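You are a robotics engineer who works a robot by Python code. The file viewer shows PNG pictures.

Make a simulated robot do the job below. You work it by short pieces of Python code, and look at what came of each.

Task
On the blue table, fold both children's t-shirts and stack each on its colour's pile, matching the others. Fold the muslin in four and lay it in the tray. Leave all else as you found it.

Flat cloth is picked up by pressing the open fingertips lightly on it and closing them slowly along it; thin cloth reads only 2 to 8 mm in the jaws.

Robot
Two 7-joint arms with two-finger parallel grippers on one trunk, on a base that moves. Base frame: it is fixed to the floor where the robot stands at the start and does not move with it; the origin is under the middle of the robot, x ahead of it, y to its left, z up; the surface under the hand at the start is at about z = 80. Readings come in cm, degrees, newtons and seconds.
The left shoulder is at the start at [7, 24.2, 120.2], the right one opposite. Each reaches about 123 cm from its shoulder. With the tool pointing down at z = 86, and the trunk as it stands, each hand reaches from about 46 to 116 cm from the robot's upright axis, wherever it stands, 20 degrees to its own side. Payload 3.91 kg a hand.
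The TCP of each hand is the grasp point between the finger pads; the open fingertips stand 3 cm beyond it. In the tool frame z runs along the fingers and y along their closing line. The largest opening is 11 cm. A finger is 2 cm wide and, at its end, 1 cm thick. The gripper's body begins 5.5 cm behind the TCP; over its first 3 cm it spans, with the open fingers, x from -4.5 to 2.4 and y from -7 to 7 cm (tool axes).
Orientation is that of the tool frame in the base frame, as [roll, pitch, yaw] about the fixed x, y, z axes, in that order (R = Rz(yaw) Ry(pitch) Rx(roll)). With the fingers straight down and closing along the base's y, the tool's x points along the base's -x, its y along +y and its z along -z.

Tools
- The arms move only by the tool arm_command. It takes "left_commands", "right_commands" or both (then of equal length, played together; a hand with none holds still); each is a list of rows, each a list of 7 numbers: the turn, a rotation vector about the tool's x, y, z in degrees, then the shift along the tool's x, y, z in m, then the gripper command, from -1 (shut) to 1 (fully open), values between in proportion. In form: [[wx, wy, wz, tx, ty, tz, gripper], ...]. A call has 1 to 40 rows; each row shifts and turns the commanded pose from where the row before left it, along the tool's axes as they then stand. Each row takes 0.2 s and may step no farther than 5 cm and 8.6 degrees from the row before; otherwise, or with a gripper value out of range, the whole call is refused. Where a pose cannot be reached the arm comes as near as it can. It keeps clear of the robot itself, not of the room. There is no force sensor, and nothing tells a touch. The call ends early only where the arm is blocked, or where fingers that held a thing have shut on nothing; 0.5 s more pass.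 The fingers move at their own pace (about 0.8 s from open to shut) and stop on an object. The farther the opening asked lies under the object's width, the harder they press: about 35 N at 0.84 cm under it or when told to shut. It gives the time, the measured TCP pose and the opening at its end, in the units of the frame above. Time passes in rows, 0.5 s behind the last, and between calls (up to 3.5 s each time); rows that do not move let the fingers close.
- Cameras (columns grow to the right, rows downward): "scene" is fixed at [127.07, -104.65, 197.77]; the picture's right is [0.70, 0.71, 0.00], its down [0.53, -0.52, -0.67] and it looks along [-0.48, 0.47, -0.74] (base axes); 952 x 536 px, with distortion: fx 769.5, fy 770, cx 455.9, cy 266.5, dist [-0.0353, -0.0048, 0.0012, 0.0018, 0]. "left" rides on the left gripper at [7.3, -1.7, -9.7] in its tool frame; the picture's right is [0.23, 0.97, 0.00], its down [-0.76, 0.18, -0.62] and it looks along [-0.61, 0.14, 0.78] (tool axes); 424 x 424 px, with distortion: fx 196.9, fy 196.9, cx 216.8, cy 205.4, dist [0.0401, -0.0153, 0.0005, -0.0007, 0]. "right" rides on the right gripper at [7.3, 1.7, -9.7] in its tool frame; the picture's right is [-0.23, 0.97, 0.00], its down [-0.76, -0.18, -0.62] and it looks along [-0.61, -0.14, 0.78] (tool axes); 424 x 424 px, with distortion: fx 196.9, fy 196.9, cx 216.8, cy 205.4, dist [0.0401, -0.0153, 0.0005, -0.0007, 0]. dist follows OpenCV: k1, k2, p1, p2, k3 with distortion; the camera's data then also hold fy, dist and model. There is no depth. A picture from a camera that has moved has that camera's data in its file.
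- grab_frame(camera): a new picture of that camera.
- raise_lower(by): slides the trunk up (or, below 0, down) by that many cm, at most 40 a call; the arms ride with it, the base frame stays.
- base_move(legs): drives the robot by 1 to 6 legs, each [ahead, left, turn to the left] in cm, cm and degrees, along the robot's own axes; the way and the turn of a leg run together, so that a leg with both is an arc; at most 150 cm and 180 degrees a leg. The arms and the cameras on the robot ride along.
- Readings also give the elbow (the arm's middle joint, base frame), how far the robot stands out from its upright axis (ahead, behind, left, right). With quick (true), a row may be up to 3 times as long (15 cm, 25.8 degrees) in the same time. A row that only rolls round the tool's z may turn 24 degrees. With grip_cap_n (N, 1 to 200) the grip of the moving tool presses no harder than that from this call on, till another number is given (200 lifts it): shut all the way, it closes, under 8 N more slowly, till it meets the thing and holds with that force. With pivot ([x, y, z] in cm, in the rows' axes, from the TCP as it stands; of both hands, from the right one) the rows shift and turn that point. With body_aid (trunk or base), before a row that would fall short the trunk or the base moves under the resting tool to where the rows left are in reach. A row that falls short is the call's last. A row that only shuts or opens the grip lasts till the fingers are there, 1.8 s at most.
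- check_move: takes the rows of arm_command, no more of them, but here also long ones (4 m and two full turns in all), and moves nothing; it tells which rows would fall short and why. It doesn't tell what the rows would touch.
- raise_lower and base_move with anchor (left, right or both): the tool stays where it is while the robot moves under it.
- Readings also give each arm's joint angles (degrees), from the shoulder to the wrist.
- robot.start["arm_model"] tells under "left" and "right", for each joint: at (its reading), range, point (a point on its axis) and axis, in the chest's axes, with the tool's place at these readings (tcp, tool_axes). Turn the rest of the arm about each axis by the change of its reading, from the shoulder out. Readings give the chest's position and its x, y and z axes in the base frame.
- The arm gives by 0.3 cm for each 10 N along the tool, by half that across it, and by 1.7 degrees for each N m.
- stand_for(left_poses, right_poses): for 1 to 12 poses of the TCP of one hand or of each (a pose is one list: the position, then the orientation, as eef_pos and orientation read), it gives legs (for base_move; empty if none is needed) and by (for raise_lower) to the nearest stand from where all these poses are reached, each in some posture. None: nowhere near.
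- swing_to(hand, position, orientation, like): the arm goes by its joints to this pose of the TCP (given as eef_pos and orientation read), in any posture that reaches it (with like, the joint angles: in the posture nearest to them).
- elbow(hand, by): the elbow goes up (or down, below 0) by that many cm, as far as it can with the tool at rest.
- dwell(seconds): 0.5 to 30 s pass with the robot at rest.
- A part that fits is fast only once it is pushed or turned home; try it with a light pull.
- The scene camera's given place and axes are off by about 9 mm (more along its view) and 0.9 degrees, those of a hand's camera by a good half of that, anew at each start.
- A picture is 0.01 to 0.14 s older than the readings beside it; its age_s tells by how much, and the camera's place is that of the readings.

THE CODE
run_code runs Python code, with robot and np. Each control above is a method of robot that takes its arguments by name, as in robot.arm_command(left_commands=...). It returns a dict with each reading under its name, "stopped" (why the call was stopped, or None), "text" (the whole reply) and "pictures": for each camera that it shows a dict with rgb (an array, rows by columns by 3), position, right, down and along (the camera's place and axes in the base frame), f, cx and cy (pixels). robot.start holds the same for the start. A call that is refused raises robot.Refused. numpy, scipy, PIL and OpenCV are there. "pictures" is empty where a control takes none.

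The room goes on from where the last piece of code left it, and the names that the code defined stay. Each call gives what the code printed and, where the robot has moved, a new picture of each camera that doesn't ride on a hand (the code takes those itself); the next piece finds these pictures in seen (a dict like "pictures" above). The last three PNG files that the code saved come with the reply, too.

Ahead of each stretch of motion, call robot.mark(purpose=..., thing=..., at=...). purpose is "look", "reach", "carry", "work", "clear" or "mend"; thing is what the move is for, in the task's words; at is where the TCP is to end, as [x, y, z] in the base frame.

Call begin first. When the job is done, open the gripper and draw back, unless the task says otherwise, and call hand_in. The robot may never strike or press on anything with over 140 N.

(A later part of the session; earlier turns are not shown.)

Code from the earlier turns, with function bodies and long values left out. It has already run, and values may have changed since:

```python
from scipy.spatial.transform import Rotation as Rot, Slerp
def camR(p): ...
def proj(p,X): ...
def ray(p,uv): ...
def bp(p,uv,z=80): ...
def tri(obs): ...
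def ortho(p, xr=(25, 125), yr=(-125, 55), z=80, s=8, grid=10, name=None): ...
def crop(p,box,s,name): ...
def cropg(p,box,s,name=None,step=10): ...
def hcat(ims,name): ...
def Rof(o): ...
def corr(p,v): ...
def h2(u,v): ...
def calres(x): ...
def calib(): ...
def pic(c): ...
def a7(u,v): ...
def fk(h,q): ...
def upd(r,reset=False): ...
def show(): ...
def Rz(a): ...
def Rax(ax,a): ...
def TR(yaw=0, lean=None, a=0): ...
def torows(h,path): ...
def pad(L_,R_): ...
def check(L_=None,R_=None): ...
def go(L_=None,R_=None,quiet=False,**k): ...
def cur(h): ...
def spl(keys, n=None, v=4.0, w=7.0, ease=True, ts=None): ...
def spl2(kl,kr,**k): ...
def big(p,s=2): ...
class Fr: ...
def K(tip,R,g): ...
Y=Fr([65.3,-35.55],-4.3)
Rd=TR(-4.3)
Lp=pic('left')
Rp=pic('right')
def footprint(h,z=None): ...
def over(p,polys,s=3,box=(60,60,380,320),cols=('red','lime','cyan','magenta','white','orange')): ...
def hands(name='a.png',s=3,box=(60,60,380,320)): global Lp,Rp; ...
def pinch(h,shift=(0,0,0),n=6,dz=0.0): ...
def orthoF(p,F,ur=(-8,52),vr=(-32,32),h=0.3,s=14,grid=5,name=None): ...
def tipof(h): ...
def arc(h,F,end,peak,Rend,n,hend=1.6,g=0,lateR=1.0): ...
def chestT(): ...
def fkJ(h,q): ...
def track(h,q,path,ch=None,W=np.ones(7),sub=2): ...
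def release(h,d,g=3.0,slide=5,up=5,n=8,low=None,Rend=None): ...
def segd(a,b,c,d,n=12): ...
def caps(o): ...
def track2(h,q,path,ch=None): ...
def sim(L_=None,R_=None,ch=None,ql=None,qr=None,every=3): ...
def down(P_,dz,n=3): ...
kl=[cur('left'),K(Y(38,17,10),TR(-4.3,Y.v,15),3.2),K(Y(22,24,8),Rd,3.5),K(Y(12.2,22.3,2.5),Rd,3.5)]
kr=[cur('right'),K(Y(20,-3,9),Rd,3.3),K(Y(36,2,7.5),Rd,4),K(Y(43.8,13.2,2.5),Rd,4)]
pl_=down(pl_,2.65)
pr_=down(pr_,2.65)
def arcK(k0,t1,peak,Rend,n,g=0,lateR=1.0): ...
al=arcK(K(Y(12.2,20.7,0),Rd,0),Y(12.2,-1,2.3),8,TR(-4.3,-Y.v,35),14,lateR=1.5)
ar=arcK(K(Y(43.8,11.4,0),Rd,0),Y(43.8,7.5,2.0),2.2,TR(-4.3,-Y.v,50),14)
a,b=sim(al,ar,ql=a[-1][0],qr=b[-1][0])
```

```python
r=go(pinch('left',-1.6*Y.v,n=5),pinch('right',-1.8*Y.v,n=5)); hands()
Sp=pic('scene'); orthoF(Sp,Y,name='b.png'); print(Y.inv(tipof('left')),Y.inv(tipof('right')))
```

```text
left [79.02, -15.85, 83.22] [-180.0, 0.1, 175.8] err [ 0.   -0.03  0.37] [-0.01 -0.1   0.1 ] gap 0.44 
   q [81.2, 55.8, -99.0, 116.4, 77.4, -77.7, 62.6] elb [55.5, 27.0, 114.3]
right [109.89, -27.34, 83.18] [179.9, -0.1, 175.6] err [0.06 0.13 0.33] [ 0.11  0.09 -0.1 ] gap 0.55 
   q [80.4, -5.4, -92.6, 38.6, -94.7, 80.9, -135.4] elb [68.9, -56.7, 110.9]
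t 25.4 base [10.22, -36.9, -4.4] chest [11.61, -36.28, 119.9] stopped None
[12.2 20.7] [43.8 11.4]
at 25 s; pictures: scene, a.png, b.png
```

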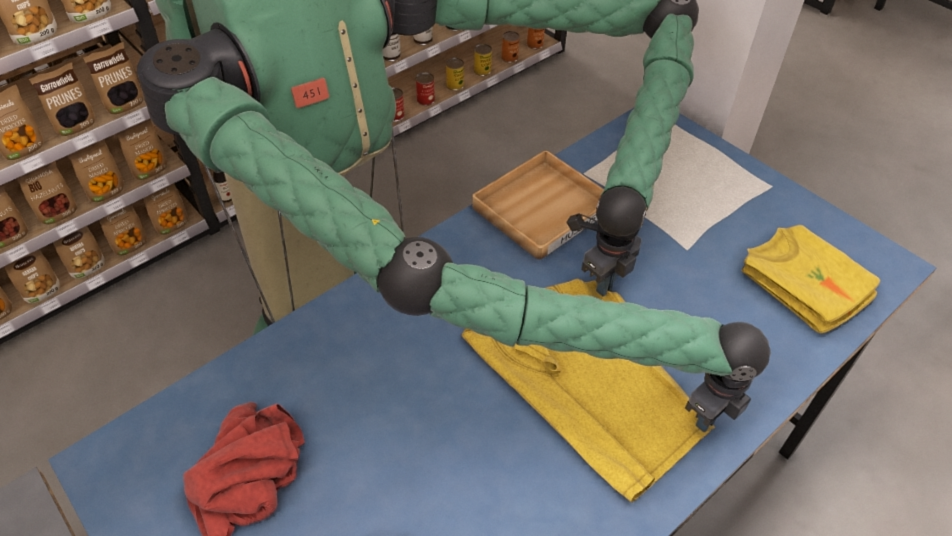

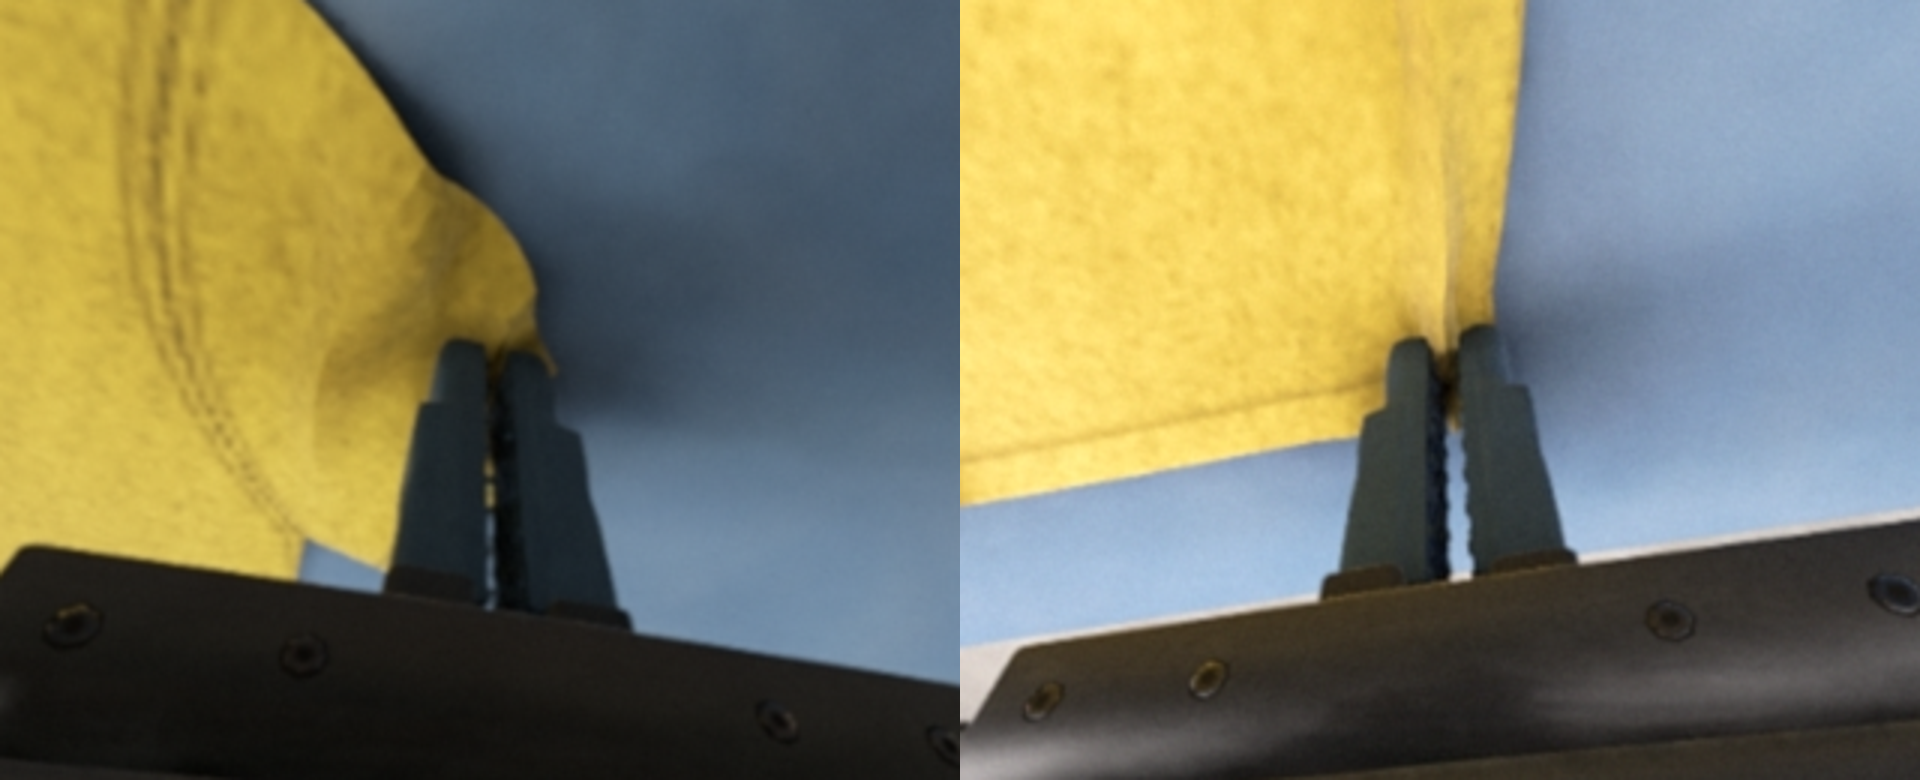

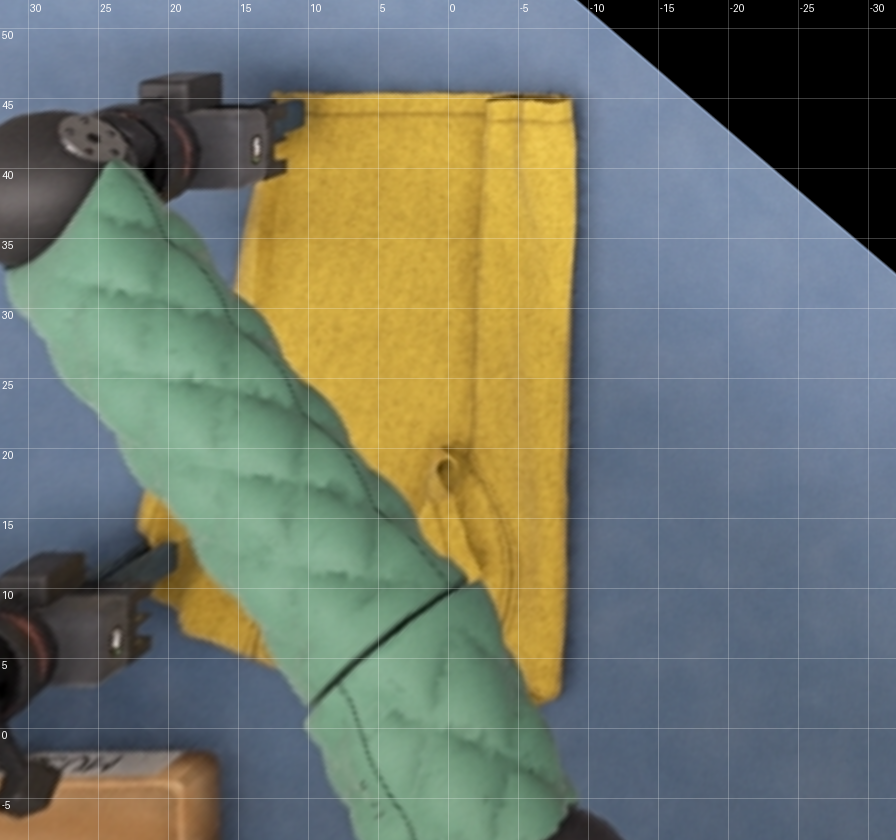

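```python
pl_=arcK(cur('left'),Y(12.2,-0.5,3.0),7.5,TR(-4.3,-Y.v-.35*Y.u,32),14,lateR=1.5)
pr_=arcK(cur('right'),Y(43.8,7.4,2.2),2.0,TR(-4.3,-Y.v,48),14)
a,b=sim(pl_,pr_); check(pl_,pr_)
robot.mark(purpose='work',thing='yellow t-shirt (fold the left side in)',at=list(pl_[-1][0]))
r=go(pl_,pr_)
hands(box=(0,0,424,320),s=2)
Sp=pic('scene'); orthoF(Sp,Y,name='b.png')
```

```text
min clearance 6.7 (parts 1,1) at row 13
L elbow min z 113.7 at [ 56.17  27.2  113.71] end [ 72.4   -0.84 119.37] miss 0.0 
   qmin [  81.   20. -112.  109.   73. -100.   62.] qmax [ 91.  55. -98. 118.  79. -78.  91.] qend [  91.   20. -112.  109.   73. -100.   91.]
R elbow min z 100.3 at [ 64.77 -72.22 100.31] end [ 64.77 -72.22 100.31] miss 0.0 
   qmin [  67.   -6.  -92.   36.  -94.   62. -154.] qmax [  80.   12.  -69.   54.  -75.   80. -138.] qend [  67.   12.  -69.   53.  -75.   62. -154.]
left 14 rows; max step 0.04 4.1
right 14 rows; max step 0.011 5.4
every row is in reach
left [76.8, -38.56, 85.37] [149.6, 10.0, 173.0] err [ 0.01 -0.14 -0.17] [-0.12  0.1   0.04] gap 0.42 
   q [90.8, 21.4, -110.5, 111.1, 72.8, -101.3, 91.7] elb [72.1, -0.5, 119.1]
right [109.38, -33.81, 83.96] [132.3, -0.3, 175.8] err [ 0.02 -0.13 -0.25] [-0.28  0.32  0.1 ] gap 0.49 
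   q [67.2, 13.0, -69.9, 56.5, -76.0, 61.2, -151.6] elb [64.7, -73.9, 100.2]
t 29.3 base [10.22, -36.9, -4.4] chest [11.93, -36.77, 119.6] stopped None
at 29 s; pictures: scene, a.png, b.png
```

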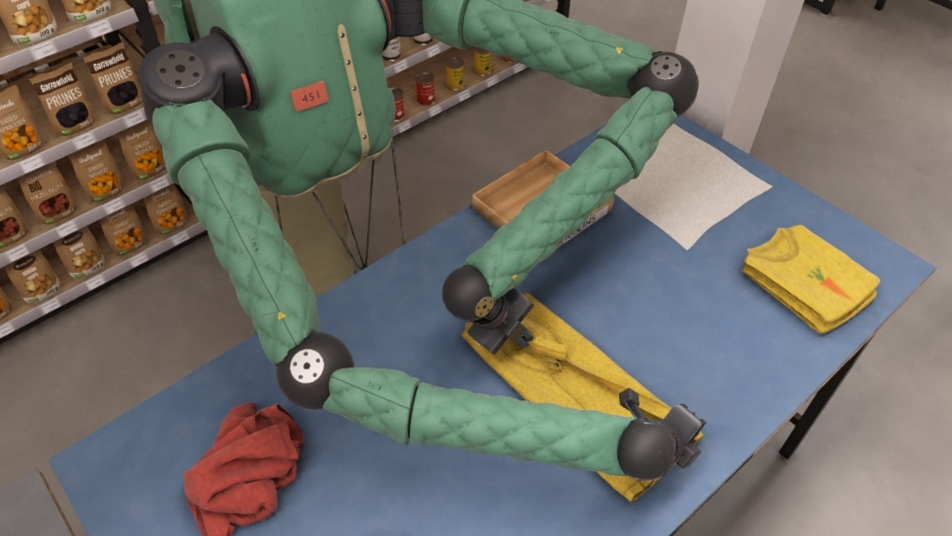

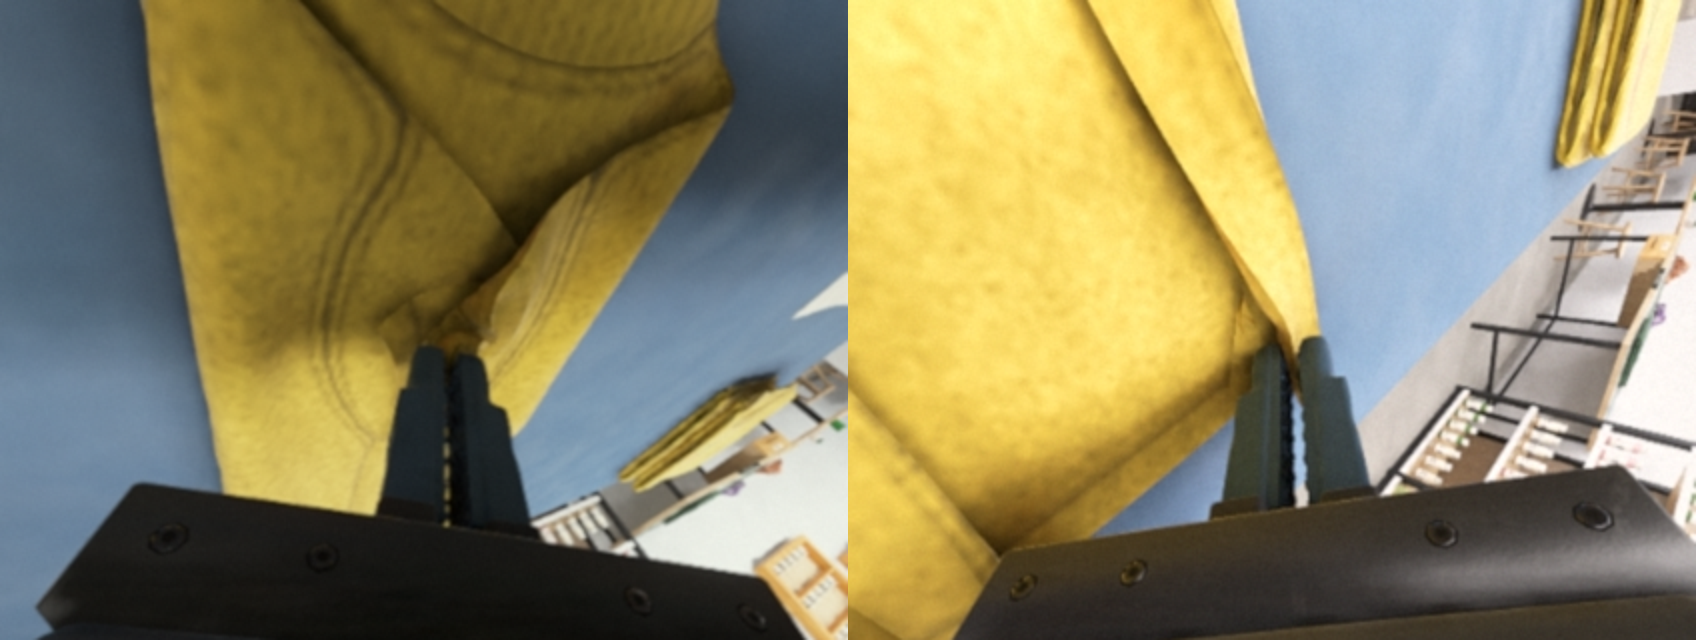

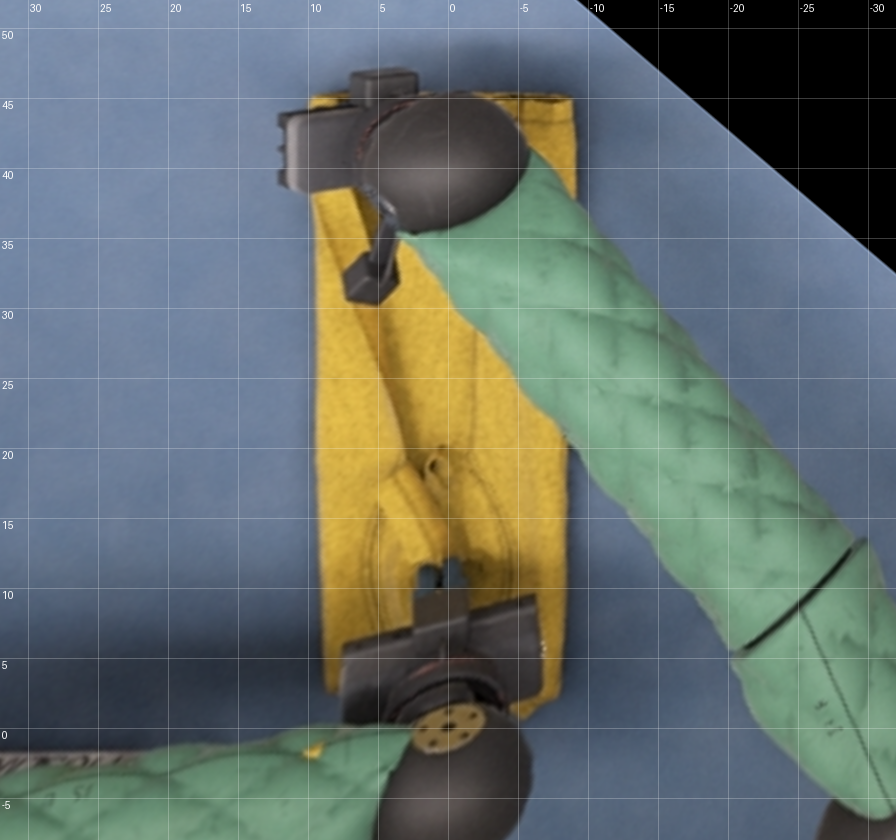

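```python
pl_=release('left',-Y.v,low=2.8,slide=5,Rend=TR(-4.3,-Y.v-.35*Y.u,12)); pr_=release('right',-Y.v,low=2.2,Rend=TR(-4.3,-Y.v,28))
a,b=sim(pl_,pr_); check(pl_,pr_)
robot.mark(purpose='clear',thing='yellow t-shirt (let go of the left side)',at=list(pl_[-1][0]))
r=go(pl_,pr_)
hands(box=(0,0,424,320),s=2)
Sp=pic('scene'); orthoF(Sp,Y,name='b.png')
```

```text
min clearance 6.8 (parts 1,1) at row 5
L elbow min z 119.1 at [ 72.83  -1.85 119.13] end [ 71.97   1.77 119.5 ] miss 0.0 
   qmin [  91.   17. -112.  107.   73. -100.   87.] qmax [  92.   24. -102.  110.   82.  -90.   92.] qend [  91.   24. -102.  110.   82.  -90.   87.]
R elbow min z 100.1 at [ 64.44 -75.39 100.1 ] end [ 66.8  -76.04 108.2 ] miss 0.0 
   qmin [  67.   12.  -78.   54.  -84.   62. -154.] qmax [  77.   16.  -69.   60.  -75.   72. -141.] qend [  77.   16.  -78.   60.  -84.   72. -141.]
left 11 rows; max step 0.028 4.4
right 11 rows; max step 0.028 4.4
every row is in reach
left [76.69, -43.72, 91.14] [168.6, 3.9, 175.4] err [ 0.02 -0.11 -0.11] [0.06 0.03 0.1 ] gap 3.02 
   q [92.5, 23.9, -103.0, 111.2, 82.8, -89.2, 88.1] elb [71.5, 1.6, 121.1]
right [109.01, -39.25, 90.35] [151.9, -0.2, 175.5] err [ 0.06 -0.1  -0.27] [ 0.12  0.19 -0.2 ] gap 3.0 
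   q [77.0, 16.5, -78.4, 61.8, -84.0, 71.4, -139.3] elb [66.3, -77.1, 108.5]
t 32.4 base [10.22, -36.9, -4.4] chest [11.94, -36.78, 119.56] stopped None
at 32 s; pictures: scene, a.png, b.png
```

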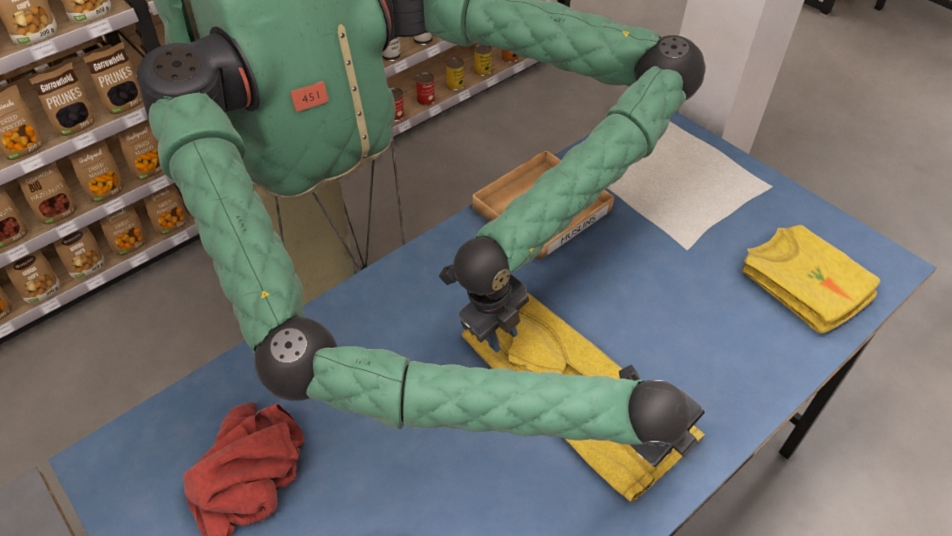

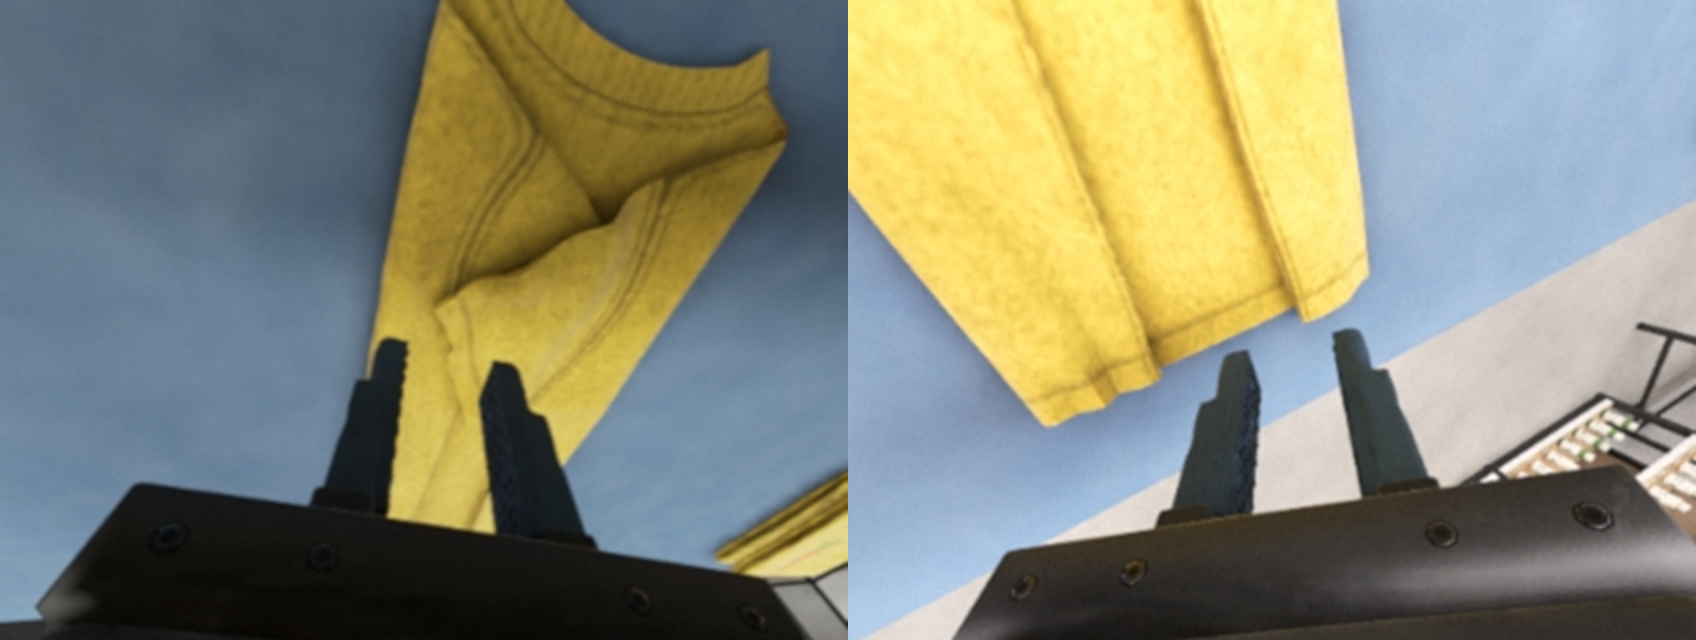

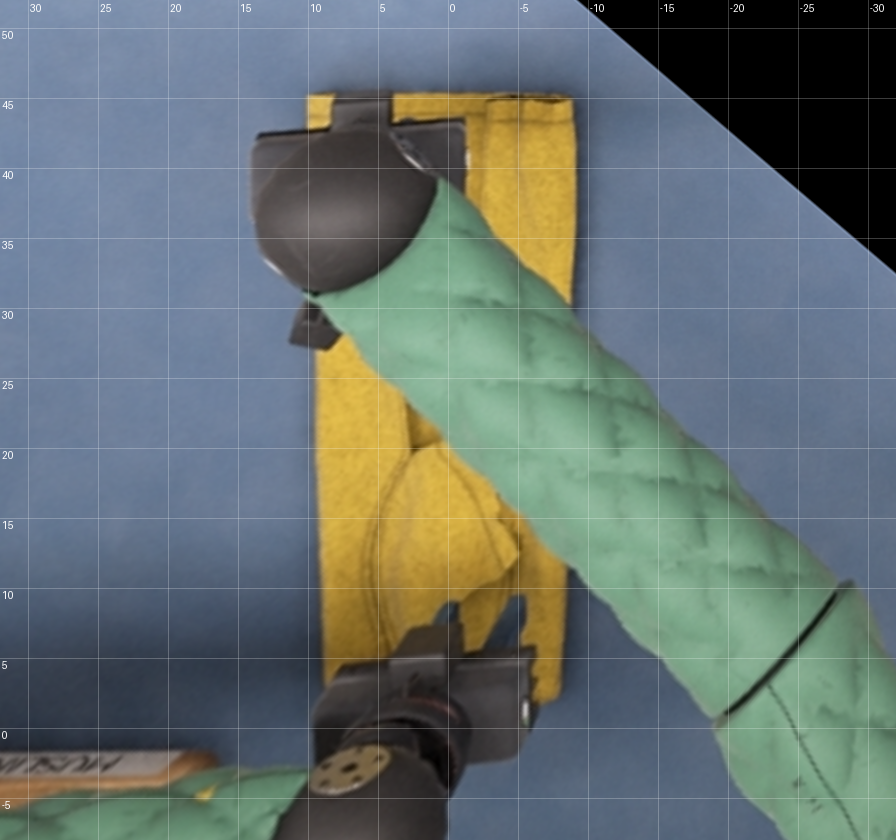

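```python
hcat([orthoF(Lp,Y,ur=(-4,20),vr=(-14,14),s=28,grid=2,h=.4),orthoF(Rp,Y,ur=(26,50),vr=(-14,14),s=28,grid=2,h=.4)],'a.png')
def TR2(yaw,side,a_side,fwd,a_fwd):
    R=TR(yaw,side,a_side)
    return Rax(np.cross([0,0,1],fwd),a_fwd)@R if a_fwd else R
RL=TR(-94.3,Y.v,9); RR=TR(-94.3,-Y.v,15)
c,A=chestT(); ch2=(c+9*Y.u,A)
def moved(k,d): return (k[0]+d,k[1],k[2])
kl=[moved(cur('left'),9*Y.u),K(Y(9,7,7),TR(-60,Y.v,5),3.3),K(Y(3.9,6.9,2.5),RL,3.3)]
kr=[moved(cur('right'),9*Y.u),K(Y(35,-17,9),TR(-30,-Y.v,20),3.3),K(Y(10,-13,6),TR(-85,-Y.v,15),3.3),K(Y(3.9,-5.7,2.5),RR,3.3)]
pl_,pr_=spl2(kl,kr)
a,b=sim(pl_,pr_,ch=ch2)
al=arcK(K(Y(5.5,6.9,0),RL,0),Y(41,6.9,2.8),16,TR2(-94.3,Y.v,9,Y.u,38),20)
ar=arcK(K(Y(5.5,-5.7,0),RR,0),Y(41,-5.7,2.8),16,TR2(-94.3,-Y.v,15,Y.u,38),20)
a,b=sim(al,ar,ch=ch2,ql=a[-1][0],qr=b[-1][0])
```

```text
min clearance 2.4 (parts 2,4) at row 20
L elbow min z 116.9 at [ 68.95  22.88 116.9 ] end [ 68.95  22.88 116.9 ] miss 0.0 
   qmin [  88.   24. -110.  110.   74.  -89.   -1.] qmax [  92.   50. -103.  136.   83.  -68.   86.] qend [  88.   50. -110.  136.   74.  -68.   -1.]
R elbow min z 103.9 at [ 62.98 -96.98 103.88] end [ 62.98 -96.98 103.88] miss 0.0 
   qmin [  69.   16.  -89.   61. -111.   72. -140.] qmax [ 77.  50. -78. 133. -84.  76.   2.] qend [  69.   40.  -89.  133. -111.   76.    2.]
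min clearance 2.4 (parts 2,4) at row 19
L elbow min z 113.3 at [ 81.14  -1.15 113.31] end [ 81.14  -1.15 113.31] miss 0.0 
   qmin [  84.   21. -110.   57.   74. -100.  -53.] qmax [  97.   50. -100.  134.  123.  -67.   -4.] qend [  84.   21. -103.   57.  123. -100.  -53.]
R elbow min z 103.4 at [ 62.91 -96.86 103.43] end [ 75.92 -76.12 107.97] miss 0.0 
   qmin [  68.   15.  -89.   54. -111.   75.  -45.] qmax [ 80.  40. -79. 130. -63. 100.  -0.] qend [ 77.  15. -89.  54. -63. 100. -45.]
at 32 s; pictures: a.png
```

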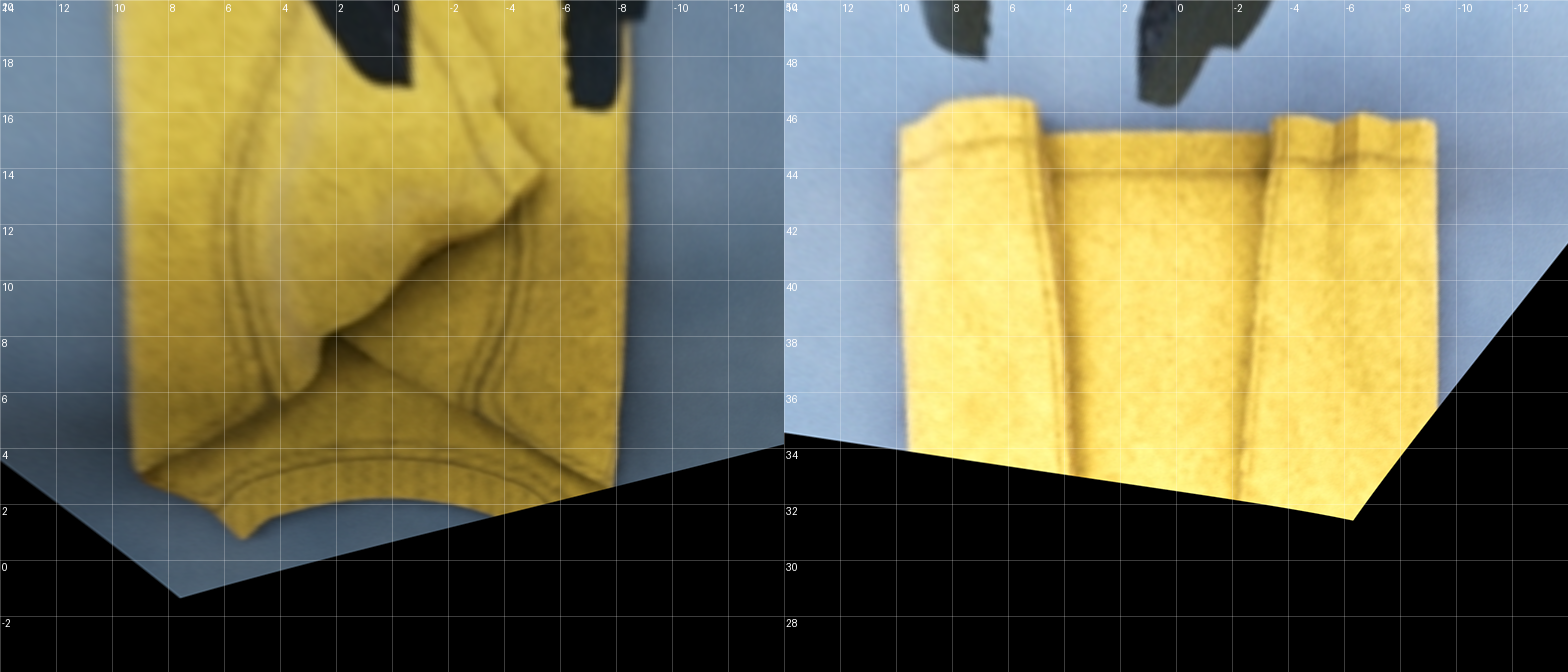

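```python
robot.mark(purpose='reach',thing='yellow t-shirt (shoulder corners)',at=list(Y(4.6,0,3)))
r=robot.base_move(legs=[[9,0,0]]); upd(r,True); show()
kl=[cur('left'),K(Y(9,7,7),TR(-60,Y.v,5),3.4),K(Y(4.7,7.1,2.7),RL,3.4)]
kr=[cur('right'),K(Y(35,-17,9),TR(-30,-Y.v,20),3.4),K(Y(10,-13,6),TR(-85,-Y.v,15),3.4),K(Y(4.4,-6.1,2.7),RR,3.4)]
pl_,pr_=spl2(kl,kr)
a,b=sim(pl_,pr_); check(pl_,pr_)
```

```text
left [82.77, -44.19, 91.14] [168.6, 3.9, 175.4] err [0. 0. 0.] [0. 0. 0.] gap 3.02 
   q [92.5, 23.9, -103.0, 111.2, 82.8, -89.3, 88.1] elb [77.6, 1.1, 121.1]
right [115.01, -39.66, 90.32] [151.9, -0.2, 175.5] err [0. 0. 0.] [0. 0. 0.] gap 3.0 
   q [77.0, 16.5, -78.4, 61.9, -84.0, 71.3, -139.2] elb [72.4, -77.6, 108.5]
t 36.5 base [16.44, -37.4, -4.8] chest [18.03, -37.24, 119.56] stopped stopped in leg 1: the robot was blocked (the scanner: something stands in the base's way); the commanded pose is now the measured one
min clearance 3.0 (parts 2,4) at row 19
L elbow min z 117.0 at [ 66.3   22.84 117.05] end [ 66.3   22.84 117.05] miss 0.0 
   qmin [  88.   24. -109.  110.   76.  -89.   -6.] qmax [  92.   50. -103.  132.   83.  -67.   86.] qend [  88.   50. -109.  132.   76.  -67.   -6.]
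R elbow min z 104.9 at [ 60.33 -96.97 104.92] end [ 60.33 -96.97 104.92] miss 0.0 
   qmin [  70.   17.  -89.   61. -109.   72. -140.] qmax [ 77.  49. -78. 130. -84.  75.  -1.] qend [  70.   41.  -89.  130. -109.   75.   -1.]
left 20 rows; max step 0.022 5.6
right 20 rows; max step 0.044 6.8
every row is in reach
at 37 s; pictures: scene
```

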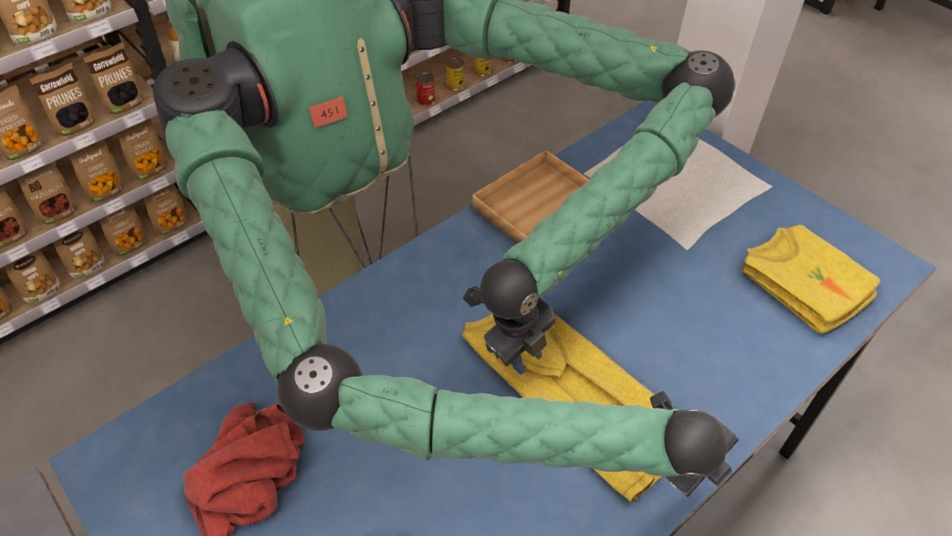

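```python
al=arcK(K(Y(6.2,7.1,0),RL,0),Y(40.5,7.1,2.8),16,TR2(-94.3,Y.v,9,Y.u,38),20)
ar=arcK(K(Y(6,-6.1,0),RR,0),Y(40.5,-6.1,2.8),16,TR2(-94.3,-Y.v,15,Y.u,38),20)
a2,b2=sim(al,ar,ql=a[-1][0],qr=b[-1][0])
if max(x[4] for x in a2+b2)<.2:
    r=go(pl_,pr_); hands()
    hcat([over(Lp,footprint('left',80.3)+footprint('left')),over(Rp,footprint('right',80.3)+footprint('right'))],'a.png')
```

```text
min clearance 3.0 (parts 2,4) at row 9
L elbow min z 114.7 at [ 79.04  -4.09 114.72] end [ 79.04  -4.09 114.72] miss 0.0 
   qmin [  86.   18. -109.   50.   77. -100.  -57.] qmax [ 96.  49. -99. 129. 128. -67.  -8.] qend [  86.   18. -109.   50.  128. -100.  -57.]
R elbow min z 104.3 at [ 60.33 -96.71 104.33] end [ 74.09 -73.34 109.87] miss 0.0 
   qmin [  69.   12.  -94.   47. -109.   74.  -50.] qmax [ 81.  40. -79. 127. -59. 100.  -4.] qend [ 80.  12. -94.  47. -59. 100. -50.]
left [70.58, -28.32, 85.58] [-180.0, 9.0, 85.8] err [ 0.03  0.03 -0.08] [0.  0.  0.1] gap 3.33 
   q [87.9, 50.4, -107.9, 133.1, 75.7, -67.8, -5.3] elb [65.5, 23.0, 117.2]
right [69.16, -42.75, 85.6] [-179.9, -15.0, 85.8] err [-0.01 -0.01  0.  ] [0.01 0.1  0.13] gap 3.31 
   q [69.5, 40.4, -88.1, 130.2, -109.5, 76.3, -0.9] elb [60.1, -97.1, 104.5]
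t 41.7 base [16.44, -37.4, -4.8] chest [17.66, -37.14, 119.62] stopped None
at 42 s; pictures: scene, a.png
```

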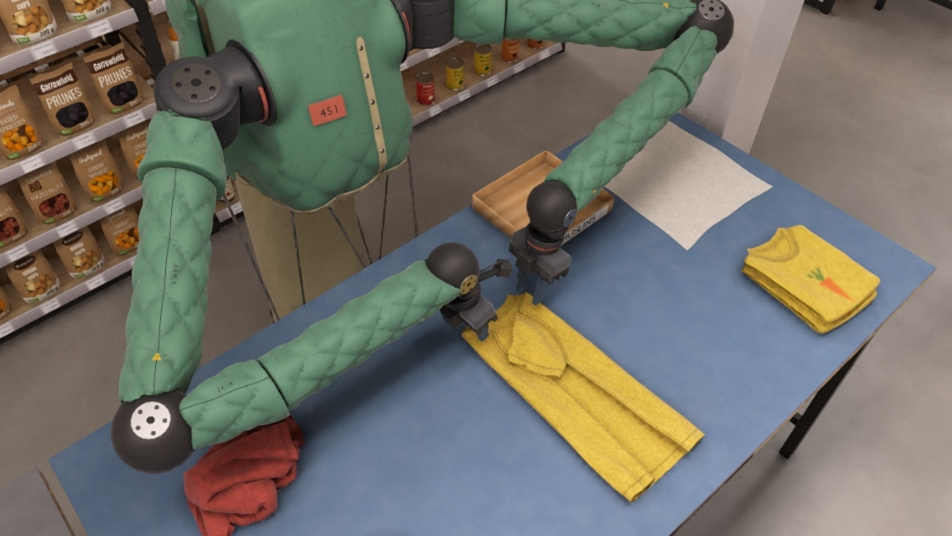

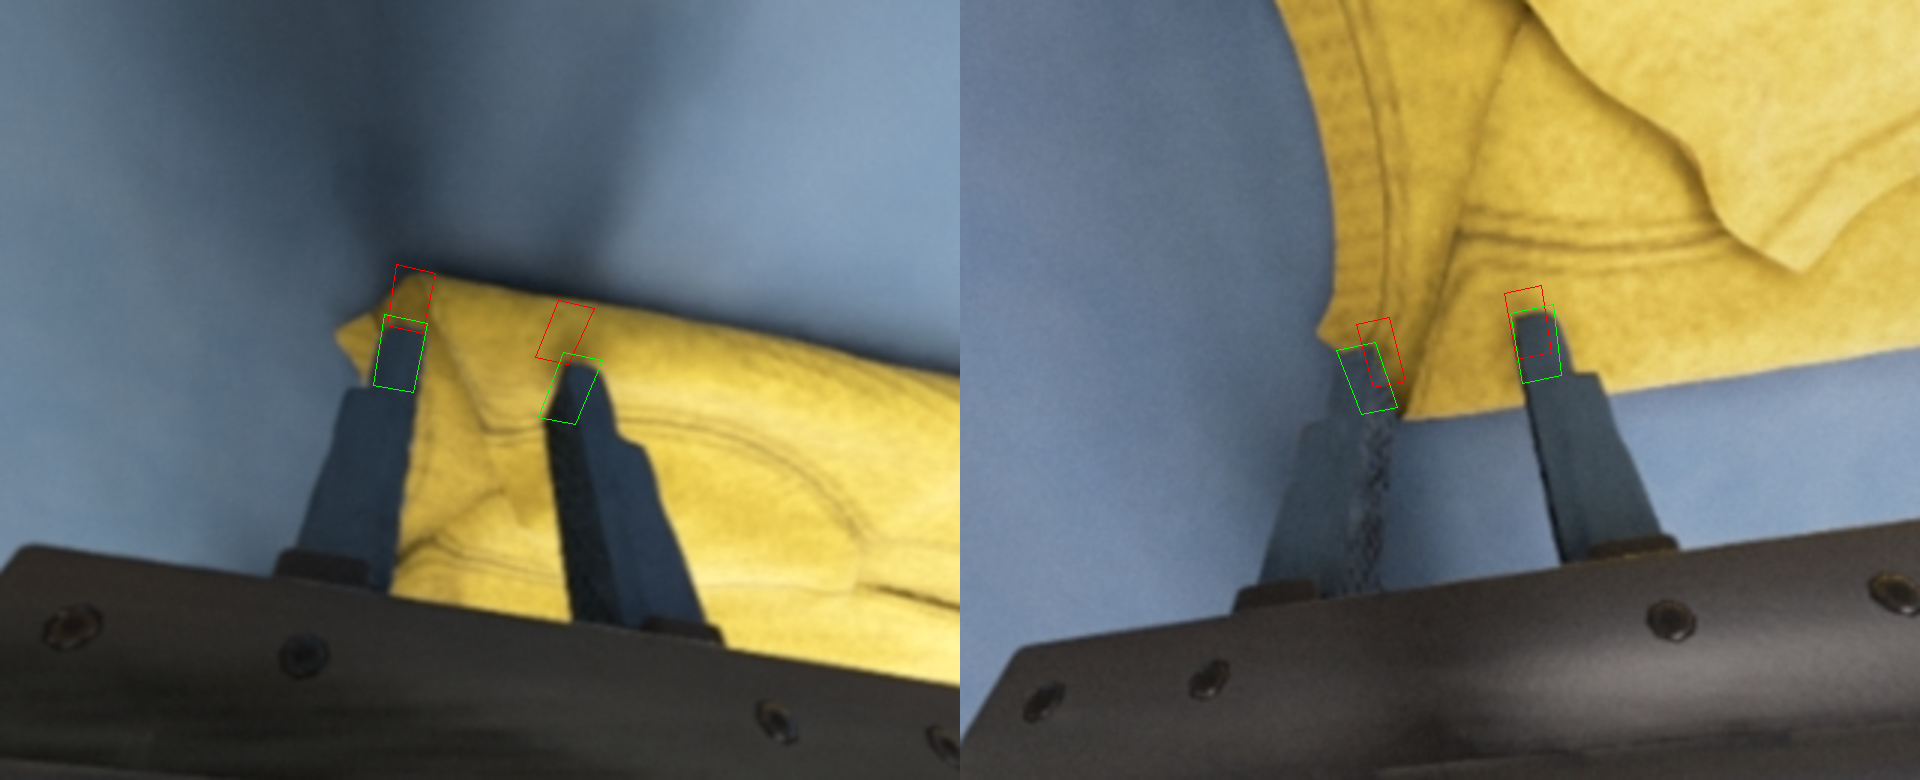

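```python
RL2=TR2(-94.3,Y.v,9,Y.u,-3); RR2=TR2(-94.3,-Y.v,15,Y.u,-3)
pl_,pr_=spl2([cur('left'),K(Y(5.1,6.9,.1),RL2,3.4)],[cur('right'),K(Y(4.8,-5.9,.15),RR2,3.4)],v=1.0)
r=go(pl_,pr_)
r=go(pinch('left',1.6*Y.u,n=5),pinch('right',1.6*Y.u,n=5)); hands()
Sp=pic('scene'); orthoF(Sp,Y,name='b.png'); print(Y.inv(tipof('left')),Y.inv(tipof('right')))
```

```text
left [70.74, -28.59, 83.44] [176.9, 8.9, 85.2] err [-0.04 -0.02  0.38] [ 0.08 -0.07 -0.02] gap 3.31 
   q [86.6, 49.7, -109.7, 132.9, 69.8, -66.3, -3.4] elb [65.8, 22.5, 116.2]
right [69.35, -42.66, 83.39] [176.7, -15.0, 86.7] err [-0.08 -0.1   0.35] [ 0.01 -0.19  0.15] gap 3.29 
   q [68.4, 40.2, -90.0, 130.0, -115.1, 74.8, -0.4] elb [59.8, -97.0, 103.6]
t 42.8 base [16.44, -37.4, -4.8] chest [17.45, -37.15, 119.62] stopped None
left [72.31, -28.74, 83.44] [177.1, 8.9, 85.2] err [-0.07 -0.05  0.38] [ 0.1   0.13 -0.05] gap 0.51 
   q [86.8, 49.2, -109.2, 131.0, 71.4, -66.2, -5.2] elb [66.1, 22.2, 116.3]
right [71.0, -42.74, 83.42] [176.9, -15.0, 86.6] err [-0.03 -0.06  0.38] [0.02 0.   0.1 ] gap 0.46 
   q [68.8, 40.0, -89.5, 128.1, -113.7, 74.5, -2.2] elb [60.0, -96.8, 103.8]
t 44.4 base [16.44, -37.4, -4.8] chest [17.45, -37.13, 119.58] stopped None
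[6.7 6.9] [ 6.4 -5.9]
at 44 s; pictures: scene, a.png, b.png
```

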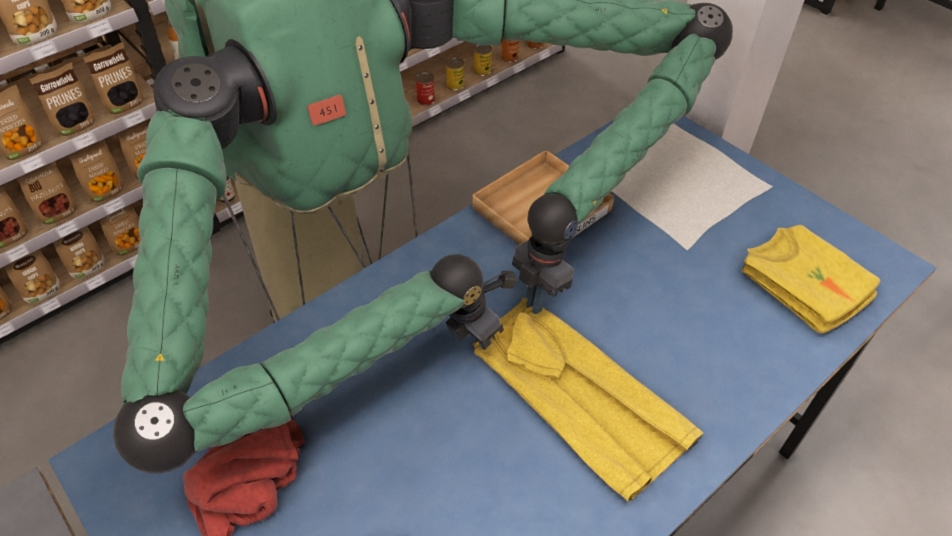

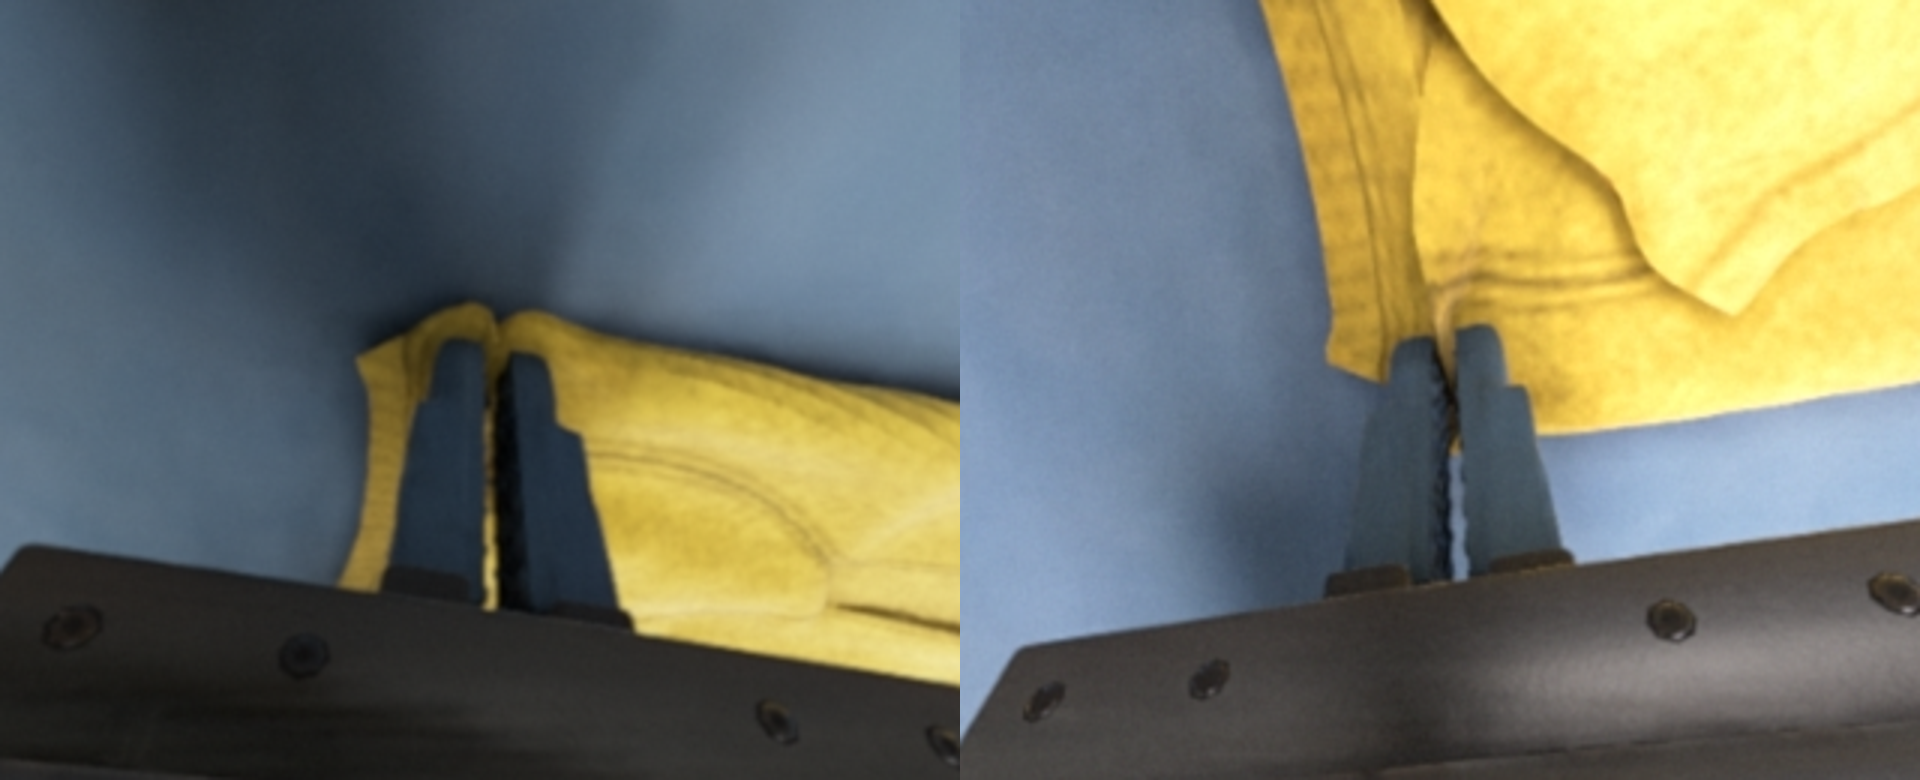

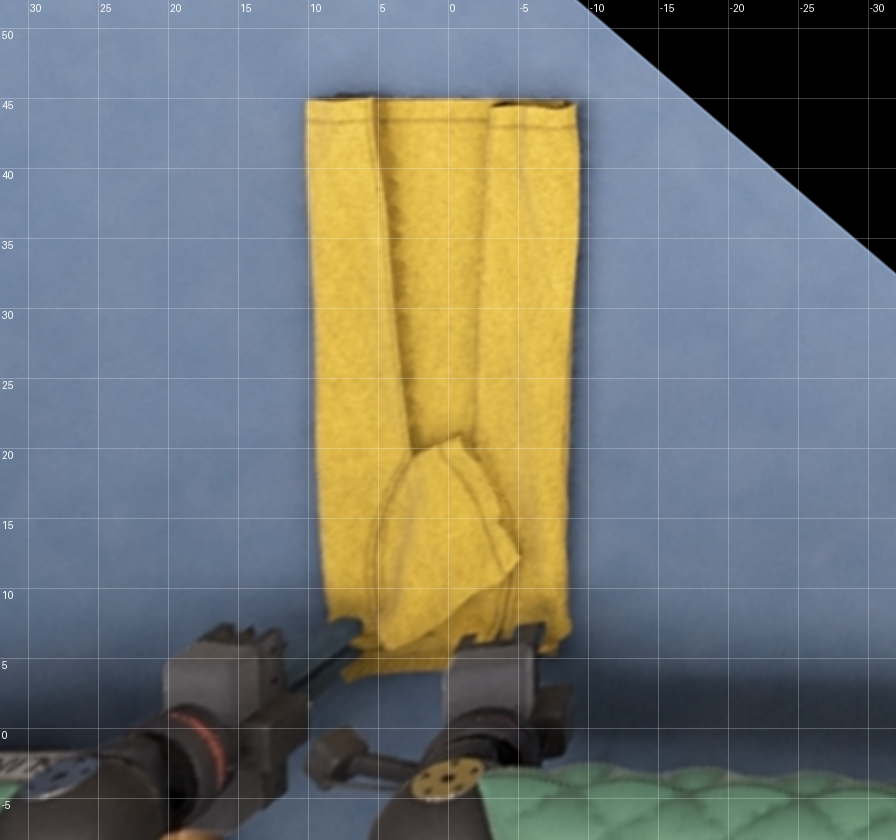

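```python
al=arcK(cur('left'),Y(40.5,6.9,2.8),14,TR2(-94.3,Y.v,9,Y.u,40),20,lateR=1.3)
ar=arcK(cur('right'),Y(40.3,-5.9,2.8),14,TR2(-94.3,-Y.v,15,Y.u,40),20,lateR=1.3)
a2,b2=sim(al,ar); check(al,ar)
robot.mark(purpose='work',thing='yellow t-shirt (fold in half)',at=list(al[-1][0]))
r=go(al[:10],ar[:10]); hands(box=(0,0,424,320),s=2)
Sp=pic('scene'); crop(Sp,(400,180,740,536),3,'c.png')
```

```text
min clearance 2.6 (parts 2,4) at row 19
L elbow min z 115.8 at [ 77.85  -0.52 115.83] end [ 79.    -6.91 116.47] miss 0.0 
   qmin [  87.   14. -119.   46.   73. -100.  -61.] qmax [  95.   49. -100.  130.  136.  -66.   -6.] qend [  88.   14. -119.   46.  136. -100.  -61.]
R elbow min z 104.3 at [ 59.78 -96.52 104.27] end [ 74.19 -71.37 111.59] miss 0.0 
   qmin [  69.   10. -102.   43. -112.   74.  -53.] qmax [ 82.  40. -80. 127. -51. 100.  -3.] qend [  82.   10. -102.   43.  -51.  100.  -53.]
left 20 rows; max step 0.044 3.7
right 20 rows; max step 0.044 3.7
every row is in reach
left [90.26, -30.08, 98.13] [-165.5, 8.7, 88.0] err [ 0.14 -0.05 -0.19] [ 0.01 -0.13  0.06] gap 0.46 
   q [95.4, 41.8, -99.7, 104.2, 108.8, -81.8, -29.0] elb [70.5, 16.5, 123.1]
right [88.98, -44.08, 98.19] [-164.9, -14.4, 81.6] err [ 0.17 -0.07 -0.09] [-0.09  0.16 -0.23] gap 0.42 
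   q [79.6, 33.2, -79.4, 101.9, -79.3, 87.5, -19.9] elb [66.2, -91.9, 111.8]
t 47.6 base [16.45, -37.4, -4.8] chest [17.93, -37.17, 119.56] stopped None
at 49 s; pictures: scene, a.png, c.png
```

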